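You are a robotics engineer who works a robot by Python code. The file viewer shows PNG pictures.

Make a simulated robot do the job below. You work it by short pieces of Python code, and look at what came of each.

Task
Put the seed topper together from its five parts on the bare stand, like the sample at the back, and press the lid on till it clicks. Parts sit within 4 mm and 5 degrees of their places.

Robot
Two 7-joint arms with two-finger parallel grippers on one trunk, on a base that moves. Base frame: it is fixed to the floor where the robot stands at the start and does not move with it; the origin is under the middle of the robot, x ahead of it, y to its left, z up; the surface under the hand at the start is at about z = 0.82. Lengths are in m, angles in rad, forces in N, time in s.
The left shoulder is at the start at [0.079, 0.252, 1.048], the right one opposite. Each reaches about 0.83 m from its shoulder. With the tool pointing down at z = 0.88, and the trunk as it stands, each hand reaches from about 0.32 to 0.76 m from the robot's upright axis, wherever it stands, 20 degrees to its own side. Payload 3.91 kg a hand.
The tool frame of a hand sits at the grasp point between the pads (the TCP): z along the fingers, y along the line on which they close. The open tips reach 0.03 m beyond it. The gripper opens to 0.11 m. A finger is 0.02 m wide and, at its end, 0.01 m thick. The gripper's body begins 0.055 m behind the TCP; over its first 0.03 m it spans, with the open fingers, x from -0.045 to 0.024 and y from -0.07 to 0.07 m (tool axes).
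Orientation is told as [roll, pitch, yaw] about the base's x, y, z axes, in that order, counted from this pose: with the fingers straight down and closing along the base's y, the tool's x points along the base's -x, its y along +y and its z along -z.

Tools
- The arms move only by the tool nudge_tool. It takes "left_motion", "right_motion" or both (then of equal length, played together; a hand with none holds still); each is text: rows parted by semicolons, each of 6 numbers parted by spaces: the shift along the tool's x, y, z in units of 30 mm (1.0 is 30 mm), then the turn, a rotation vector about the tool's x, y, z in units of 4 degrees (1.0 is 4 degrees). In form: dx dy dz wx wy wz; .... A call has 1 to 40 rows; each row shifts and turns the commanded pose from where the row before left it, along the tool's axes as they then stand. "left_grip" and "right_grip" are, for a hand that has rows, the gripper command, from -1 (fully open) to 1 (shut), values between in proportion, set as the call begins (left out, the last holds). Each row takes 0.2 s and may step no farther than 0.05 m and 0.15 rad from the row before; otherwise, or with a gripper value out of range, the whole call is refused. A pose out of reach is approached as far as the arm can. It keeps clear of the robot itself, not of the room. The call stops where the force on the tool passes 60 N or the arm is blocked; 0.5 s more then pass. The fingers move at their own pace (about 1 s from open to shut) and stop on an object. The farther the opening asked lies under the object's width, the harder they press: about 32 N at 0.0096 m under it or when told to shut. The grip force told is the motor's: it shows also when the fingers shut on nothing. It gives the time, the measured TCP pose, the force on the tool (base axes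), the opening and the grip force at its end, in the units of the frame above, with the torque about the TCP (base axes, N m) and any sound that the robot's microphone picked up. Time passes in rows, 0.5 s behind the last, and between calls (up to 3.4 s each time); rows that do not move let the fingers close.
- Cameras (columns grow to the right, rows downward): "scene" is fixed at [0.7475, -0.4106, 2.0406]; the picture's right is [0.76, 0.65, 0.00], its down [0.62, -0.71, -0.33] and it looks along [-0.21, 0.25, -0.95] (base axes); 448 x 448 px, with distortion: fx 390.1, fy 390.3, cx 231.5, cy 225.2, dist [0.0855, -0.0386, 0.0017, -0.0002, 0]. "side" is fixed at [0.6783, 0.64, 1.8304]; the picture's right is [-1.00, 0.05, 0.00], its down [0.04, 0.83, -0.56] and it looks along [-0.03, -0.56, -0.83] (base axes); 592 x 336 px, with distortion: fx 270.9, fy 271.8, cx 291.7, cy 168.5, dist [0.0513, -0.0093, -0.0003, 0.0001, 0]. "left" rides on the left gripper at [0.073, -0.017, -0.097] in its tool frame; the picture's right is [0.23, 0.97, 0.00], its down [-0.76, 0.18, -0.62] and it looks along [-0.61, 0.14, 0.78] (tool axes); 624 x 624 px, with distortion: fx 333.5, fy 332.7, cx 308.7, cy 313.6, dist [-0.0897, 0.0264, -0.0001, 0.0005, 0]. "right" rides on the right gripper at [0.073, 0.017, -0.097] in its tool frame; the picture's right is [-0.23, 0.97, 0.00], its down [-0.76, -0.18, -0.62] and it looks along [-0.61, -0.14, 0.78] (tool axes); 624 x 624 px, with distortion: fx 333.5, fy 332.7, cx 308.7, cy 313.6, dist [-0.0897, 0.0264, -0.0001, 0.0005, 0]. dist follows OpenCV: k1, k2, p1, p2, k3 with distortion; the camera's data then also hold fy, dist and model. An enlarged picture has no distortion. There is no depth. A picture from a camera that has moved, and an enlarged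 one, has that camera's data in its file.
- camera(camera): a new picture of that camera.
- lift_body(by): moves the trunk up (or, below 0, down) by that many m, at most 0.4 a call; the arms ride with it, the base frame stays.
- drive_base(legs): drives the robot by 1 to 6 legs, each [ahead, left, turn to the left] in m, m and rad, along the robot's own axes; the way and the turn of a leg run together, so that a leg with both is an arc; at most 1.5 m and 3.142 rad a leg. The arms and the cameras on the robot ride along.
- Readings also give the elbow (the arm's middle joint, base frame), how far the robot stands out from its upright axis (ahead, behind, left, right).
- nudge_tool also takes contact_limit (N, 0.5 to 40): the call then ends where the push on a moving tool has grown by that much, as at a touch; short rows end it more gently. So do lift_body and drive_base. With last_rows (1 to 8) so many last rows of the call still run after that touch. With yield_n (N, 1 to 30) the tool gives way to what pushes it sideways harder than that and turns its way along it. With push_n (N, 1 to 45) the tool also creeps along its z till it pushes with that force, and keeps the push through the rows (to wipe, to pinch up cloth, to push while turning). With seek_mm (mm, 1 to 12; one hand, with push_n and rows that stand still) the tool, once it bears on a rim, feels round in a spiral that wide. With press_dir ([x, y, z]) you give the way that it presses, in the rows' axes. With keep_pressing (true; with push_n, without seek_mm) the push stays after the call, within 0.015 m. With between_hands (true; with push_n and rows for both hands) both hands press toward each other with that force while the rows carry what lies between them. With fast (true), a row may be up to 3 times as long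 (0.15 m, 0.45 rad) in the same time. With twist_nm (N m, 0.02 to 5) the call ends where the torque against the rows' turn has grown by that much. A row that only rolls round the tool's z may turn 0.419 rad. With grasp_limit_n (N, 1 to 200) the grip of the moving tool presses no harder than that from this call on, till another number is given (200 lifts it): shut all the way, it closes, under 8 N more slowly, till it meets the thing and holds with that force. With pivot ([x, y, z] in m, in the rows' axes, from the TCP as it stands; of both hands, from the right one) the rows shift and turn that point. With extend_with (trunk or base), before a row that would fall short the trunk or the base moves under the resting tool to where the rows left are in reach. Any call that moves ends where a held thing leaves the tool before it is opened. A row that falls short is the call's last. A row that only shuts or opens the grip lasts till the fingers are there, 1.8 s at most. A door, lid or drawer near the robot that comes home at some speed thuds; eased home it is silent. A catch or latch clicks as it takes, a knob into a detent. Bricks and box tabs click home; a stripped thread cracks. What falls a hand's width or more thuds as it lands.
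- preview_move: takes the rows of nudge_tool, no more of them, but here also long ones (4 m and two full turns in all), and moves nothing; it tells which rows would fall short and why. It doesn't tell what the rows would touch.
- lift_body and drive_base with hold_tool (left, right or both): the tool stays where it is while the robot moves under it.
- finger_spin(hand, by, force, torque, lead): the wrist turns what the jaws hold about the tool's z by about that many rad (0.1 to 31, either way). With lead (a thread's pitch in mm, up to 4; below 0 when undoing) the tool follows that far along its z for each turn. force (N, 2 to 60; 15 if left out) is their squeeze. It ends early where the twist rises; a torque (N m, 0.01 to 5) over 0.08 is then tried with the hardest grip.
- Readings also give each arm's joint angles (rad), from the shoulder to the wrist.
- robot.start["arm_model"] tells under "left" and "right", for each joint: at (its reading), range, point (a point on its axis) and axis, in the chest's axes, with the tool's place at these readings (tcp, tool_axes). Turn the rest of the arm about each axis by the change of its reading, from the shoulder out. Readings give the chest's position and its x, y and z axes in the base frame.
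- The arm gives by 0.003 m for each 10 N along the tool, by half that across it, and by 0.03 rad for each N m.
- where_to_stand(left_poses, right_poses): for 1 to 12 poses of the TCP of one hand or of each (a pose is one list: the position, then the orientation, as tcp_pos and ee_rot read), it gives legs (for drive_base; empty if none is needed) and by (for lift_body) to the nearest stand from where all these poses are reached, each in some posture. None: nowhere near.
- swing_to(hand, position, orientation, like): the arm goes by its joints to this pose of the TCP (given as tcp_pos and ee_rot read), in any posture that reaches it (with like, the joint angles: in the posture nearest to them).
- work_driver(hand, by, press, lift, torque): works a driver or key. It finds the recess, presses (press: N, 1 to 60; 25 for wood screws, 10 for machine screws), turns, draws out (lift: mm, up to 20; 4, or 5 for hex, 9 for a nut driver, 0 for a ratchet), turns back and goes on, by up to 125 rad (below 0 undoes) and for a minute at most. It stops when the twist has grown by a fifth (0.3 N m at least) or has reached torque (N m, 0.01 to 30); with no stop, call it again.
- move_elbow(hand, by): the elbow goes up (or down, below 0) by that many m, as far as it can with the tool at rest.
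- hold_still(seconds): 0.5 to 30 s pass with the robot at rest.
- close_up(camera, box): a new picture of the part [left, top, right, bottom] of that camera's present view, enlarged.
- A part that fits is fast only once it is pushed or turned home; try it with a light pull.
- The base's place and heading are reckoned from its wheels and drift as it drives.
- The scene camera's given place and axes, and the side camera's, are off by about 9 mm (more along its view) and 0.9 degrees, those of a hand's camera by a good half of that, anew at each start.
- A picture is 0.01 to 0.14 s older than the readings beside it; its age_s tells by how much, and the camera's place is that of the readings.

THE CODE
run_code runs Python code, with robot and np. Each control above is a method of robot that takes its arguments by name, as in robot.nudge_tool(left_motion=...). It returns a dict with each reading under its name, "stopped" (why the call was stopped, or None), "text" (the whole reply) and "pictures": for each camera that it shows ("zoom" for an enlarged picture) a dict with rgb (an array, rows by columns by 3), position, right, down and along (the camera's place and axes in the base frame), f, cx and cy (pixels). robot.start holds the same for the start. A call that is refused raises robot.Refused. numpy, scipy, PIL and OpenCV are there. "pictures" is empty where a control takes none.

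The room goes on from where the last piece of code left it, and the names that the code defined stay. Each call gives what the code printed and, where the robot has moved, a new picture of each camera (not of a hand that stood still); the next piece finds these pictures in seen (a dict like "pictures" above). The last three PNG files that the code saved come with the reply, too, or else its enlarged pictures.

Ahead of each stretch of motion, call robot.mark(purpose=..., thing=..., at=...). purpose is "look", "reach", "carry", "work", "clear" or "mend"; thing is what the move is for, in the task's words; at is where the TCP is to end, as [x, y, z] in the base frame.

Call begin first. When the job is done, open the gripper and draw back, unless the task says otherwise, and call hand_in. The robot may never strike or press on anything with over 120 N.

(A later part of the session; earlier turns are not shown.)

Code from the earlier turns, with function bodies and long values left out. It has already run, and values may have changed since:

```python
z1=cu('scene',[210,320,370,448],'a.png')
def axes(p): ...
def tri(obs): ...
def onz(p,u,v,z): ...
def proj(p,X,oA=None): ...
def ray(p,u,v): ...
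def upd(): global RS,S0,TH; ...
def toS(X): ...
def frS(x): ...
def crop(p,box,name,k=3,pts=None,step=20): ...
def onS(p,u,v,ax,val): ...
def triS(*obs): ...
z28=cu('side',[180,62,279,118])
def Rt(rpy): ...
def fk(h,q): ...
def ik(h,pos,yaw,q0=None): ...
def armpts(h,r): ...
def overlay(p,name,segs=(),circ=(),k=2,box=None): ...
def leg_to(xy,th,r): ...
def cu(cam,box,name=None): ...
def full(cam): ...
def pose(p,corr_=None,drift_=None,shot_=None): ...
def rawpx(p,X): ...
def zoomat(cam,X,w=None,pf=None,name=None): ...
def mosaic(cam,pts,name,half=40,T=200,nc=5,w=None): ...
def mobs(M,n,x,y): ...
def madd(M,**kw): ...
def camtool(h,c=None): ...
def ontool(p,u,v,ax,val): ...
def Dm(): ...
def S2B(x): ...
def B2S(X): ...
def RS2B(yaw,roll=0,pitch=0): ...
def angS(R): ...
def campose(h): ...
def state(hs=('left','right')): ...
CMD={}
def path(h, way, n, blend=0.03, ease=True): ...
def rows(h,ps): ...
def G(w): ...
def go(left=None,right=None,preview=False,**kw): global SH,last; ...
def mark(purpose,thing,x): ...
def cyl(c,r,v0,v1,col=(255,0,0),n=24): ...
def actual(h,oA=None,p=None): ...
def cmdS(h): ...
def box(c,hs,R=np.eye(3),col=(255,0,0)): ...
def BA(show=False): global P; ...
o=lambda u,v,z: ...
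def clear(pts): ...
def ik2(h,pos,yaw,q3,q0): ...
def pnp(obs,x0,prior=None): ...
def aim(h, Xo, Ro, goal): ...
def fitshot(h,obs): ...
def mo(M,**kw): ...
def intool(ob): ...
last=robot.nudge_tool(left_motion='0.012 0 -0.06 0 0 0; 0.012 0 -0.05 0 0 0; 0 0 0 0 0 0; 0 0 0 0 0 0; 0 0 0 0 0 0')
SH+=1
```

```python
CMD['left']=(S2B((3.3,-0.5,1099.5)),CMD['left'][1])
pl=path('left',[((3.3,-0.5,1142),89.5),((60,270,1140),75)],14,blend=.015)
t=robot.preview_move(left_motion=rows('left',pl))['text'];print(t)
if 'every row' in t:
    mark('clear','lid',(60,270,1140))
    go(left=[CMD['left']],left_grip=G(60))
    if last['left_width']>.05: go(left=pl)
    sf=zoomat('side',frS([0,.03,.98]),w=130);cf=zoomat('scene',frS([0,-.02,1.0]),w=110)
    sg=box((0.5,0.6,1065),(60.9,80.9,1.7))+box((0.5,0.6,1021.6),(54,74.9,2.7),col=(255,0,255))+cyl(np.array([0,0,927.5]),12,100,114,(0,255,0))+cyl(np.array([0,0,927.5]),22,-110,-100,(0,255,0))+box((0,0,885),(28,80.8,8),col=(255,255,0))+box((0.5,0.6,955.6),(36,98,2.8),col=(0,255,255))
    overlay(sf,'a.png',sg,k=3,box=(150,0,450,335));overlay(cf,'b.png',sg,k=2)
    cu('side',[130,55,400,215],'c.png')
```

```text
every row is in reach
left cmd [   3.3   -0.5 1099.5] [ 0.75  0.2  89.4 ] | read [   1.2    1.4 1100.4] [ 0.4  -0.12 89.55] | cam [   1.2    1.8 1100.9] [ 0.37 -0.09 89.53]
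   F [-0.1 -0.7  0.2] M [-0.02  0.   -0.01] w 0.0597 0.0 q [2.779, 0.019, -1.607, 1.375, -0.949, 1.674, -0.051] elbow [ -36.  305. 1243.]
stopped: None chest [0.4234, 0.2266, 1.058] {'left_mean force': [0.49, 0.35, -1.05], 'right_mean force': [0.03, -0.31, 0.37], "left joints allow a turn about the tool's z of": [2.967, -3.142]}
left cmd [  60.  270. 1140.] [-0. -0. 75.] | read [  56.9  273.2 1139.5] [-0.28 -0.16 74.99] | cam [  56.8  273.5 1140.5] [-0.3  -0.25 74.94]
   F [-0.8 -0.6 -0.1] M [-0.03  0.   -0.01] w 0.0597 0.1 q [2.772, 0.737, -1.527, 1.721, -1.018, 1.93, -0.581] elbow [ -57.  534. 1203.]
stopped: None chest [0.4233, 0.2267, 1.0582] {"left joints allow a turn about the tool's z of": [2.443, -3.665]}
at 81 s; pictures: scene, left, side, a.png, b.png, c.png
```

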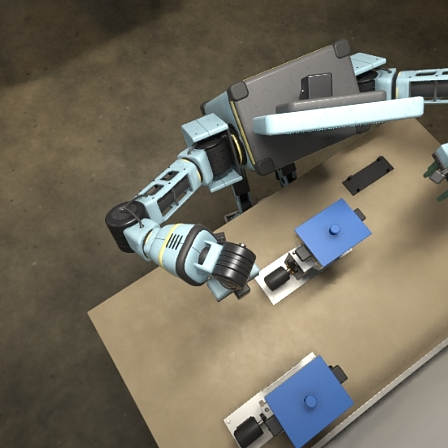

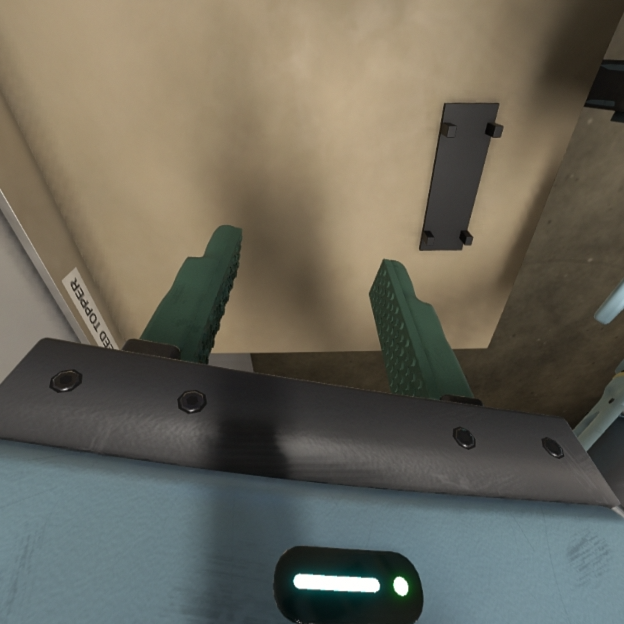

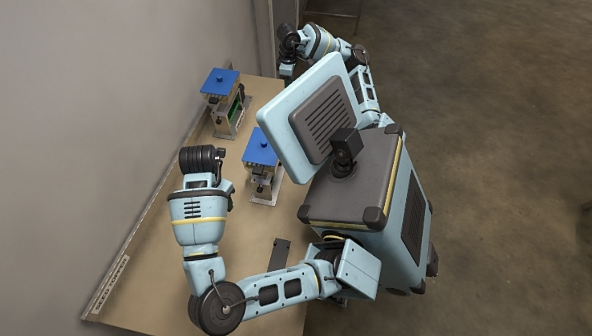

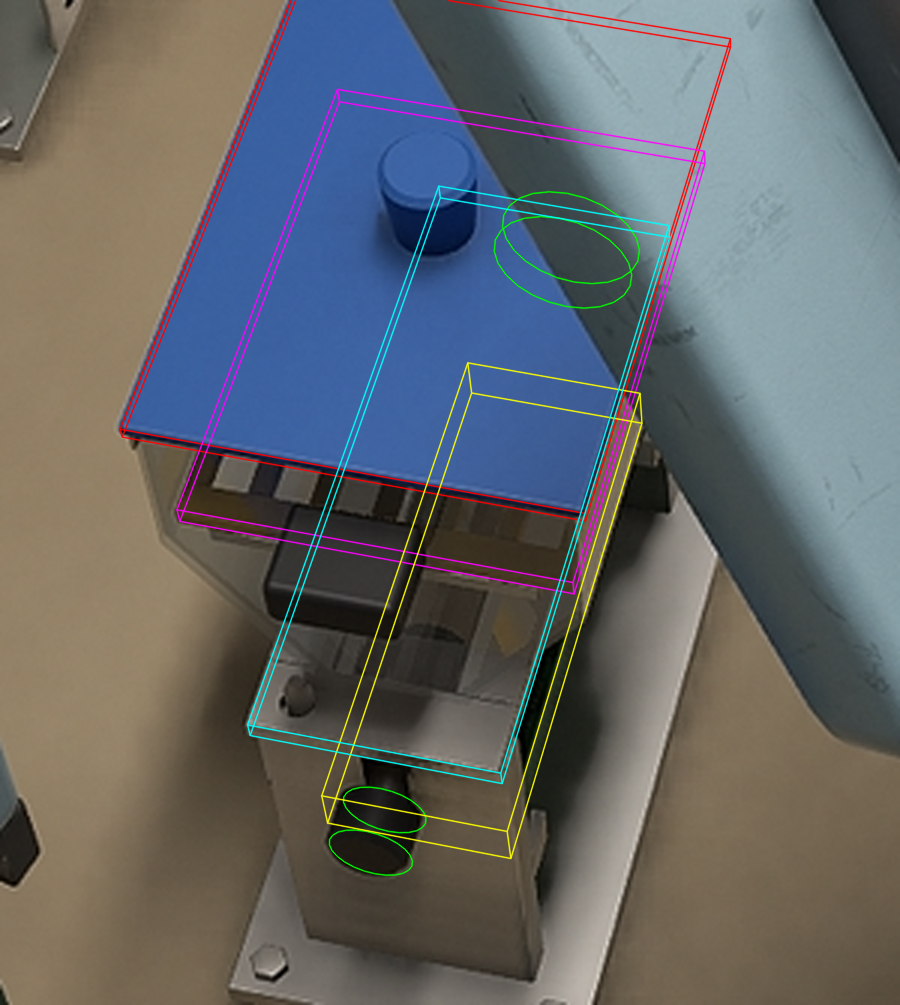

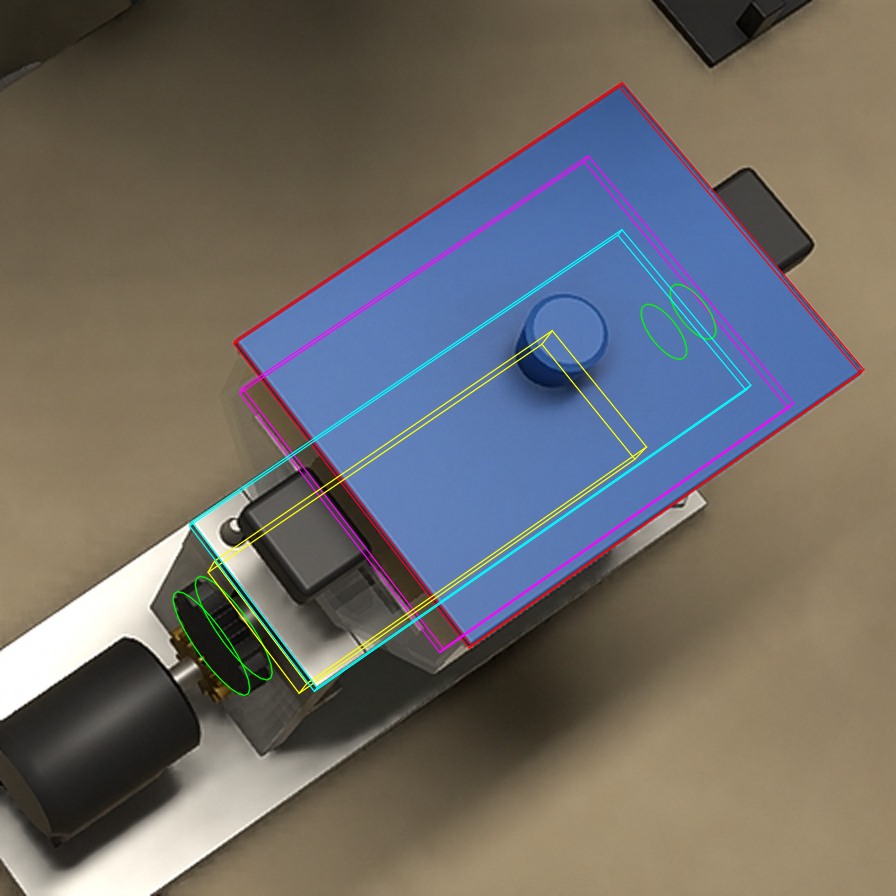

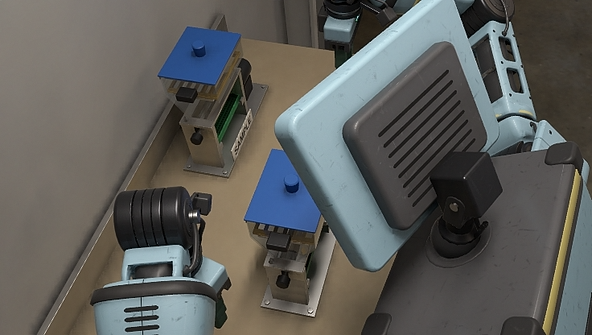

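```python
b=onS(z28,418,205,2,P['bolt_nr'][2]*1000);b2=onS(z1,52,350,2,P['bolt_nr'][2]*1000)
off=RS@(((b+b2)/2)/1000-toS(P['bolt_nr']));print(off@RS)
sn=cu('side',[180,62,279,145])
overlay(sn,'a.png',[(s[0]+off,s[1]+off,s[2]) for s in sg],k=3,box=(150,0,450,335))
k1=triS((cf,283,165),(sf,150+428/3,164/3));k2=triS((z1,281,296),(z28,233,85.5));print('lid knob, mine and sample',k1,k2[0]-off@RS*1000)
```

```text
[ 0.2806 -0.2997  0.    ]
lid knob, mine and sample (array([   0.5,    0.1, 1091.1]), [0.0, 0.0]) [   0.4505   -2.4243 1089.1736]
at 81 s; pictures: a.png
```

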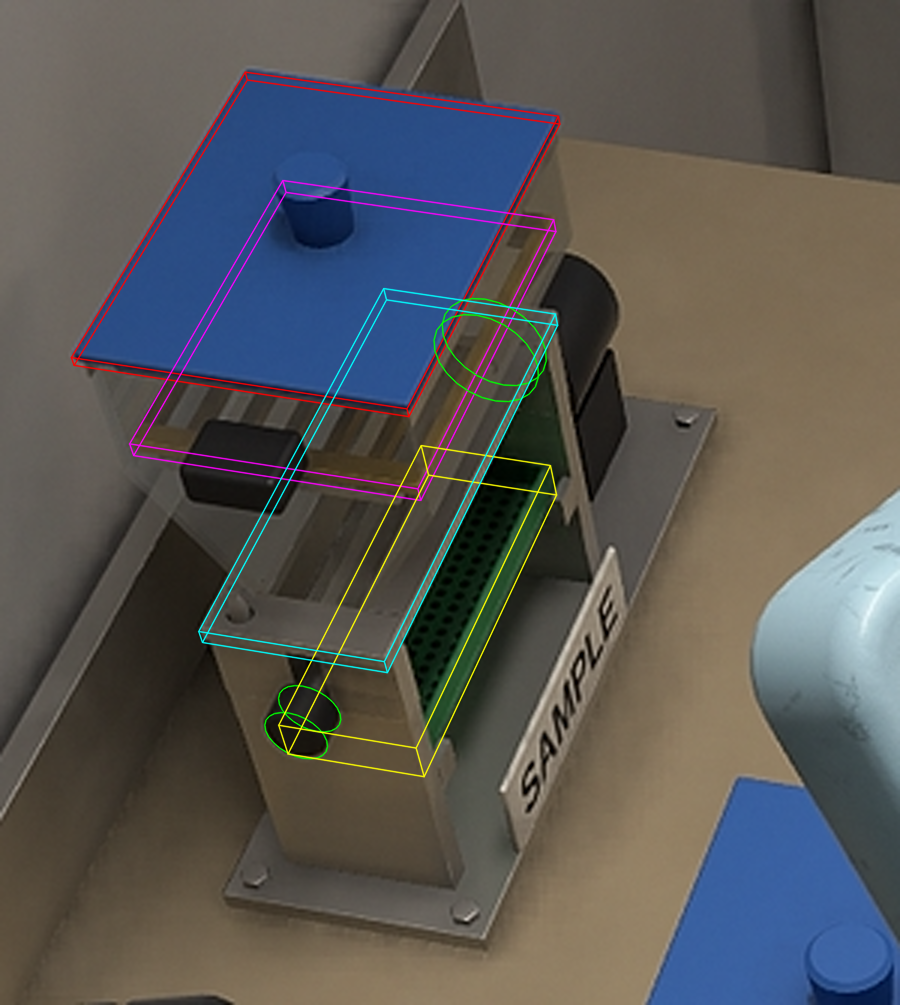

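Request:
hand_in()

```text
Handed in.
```

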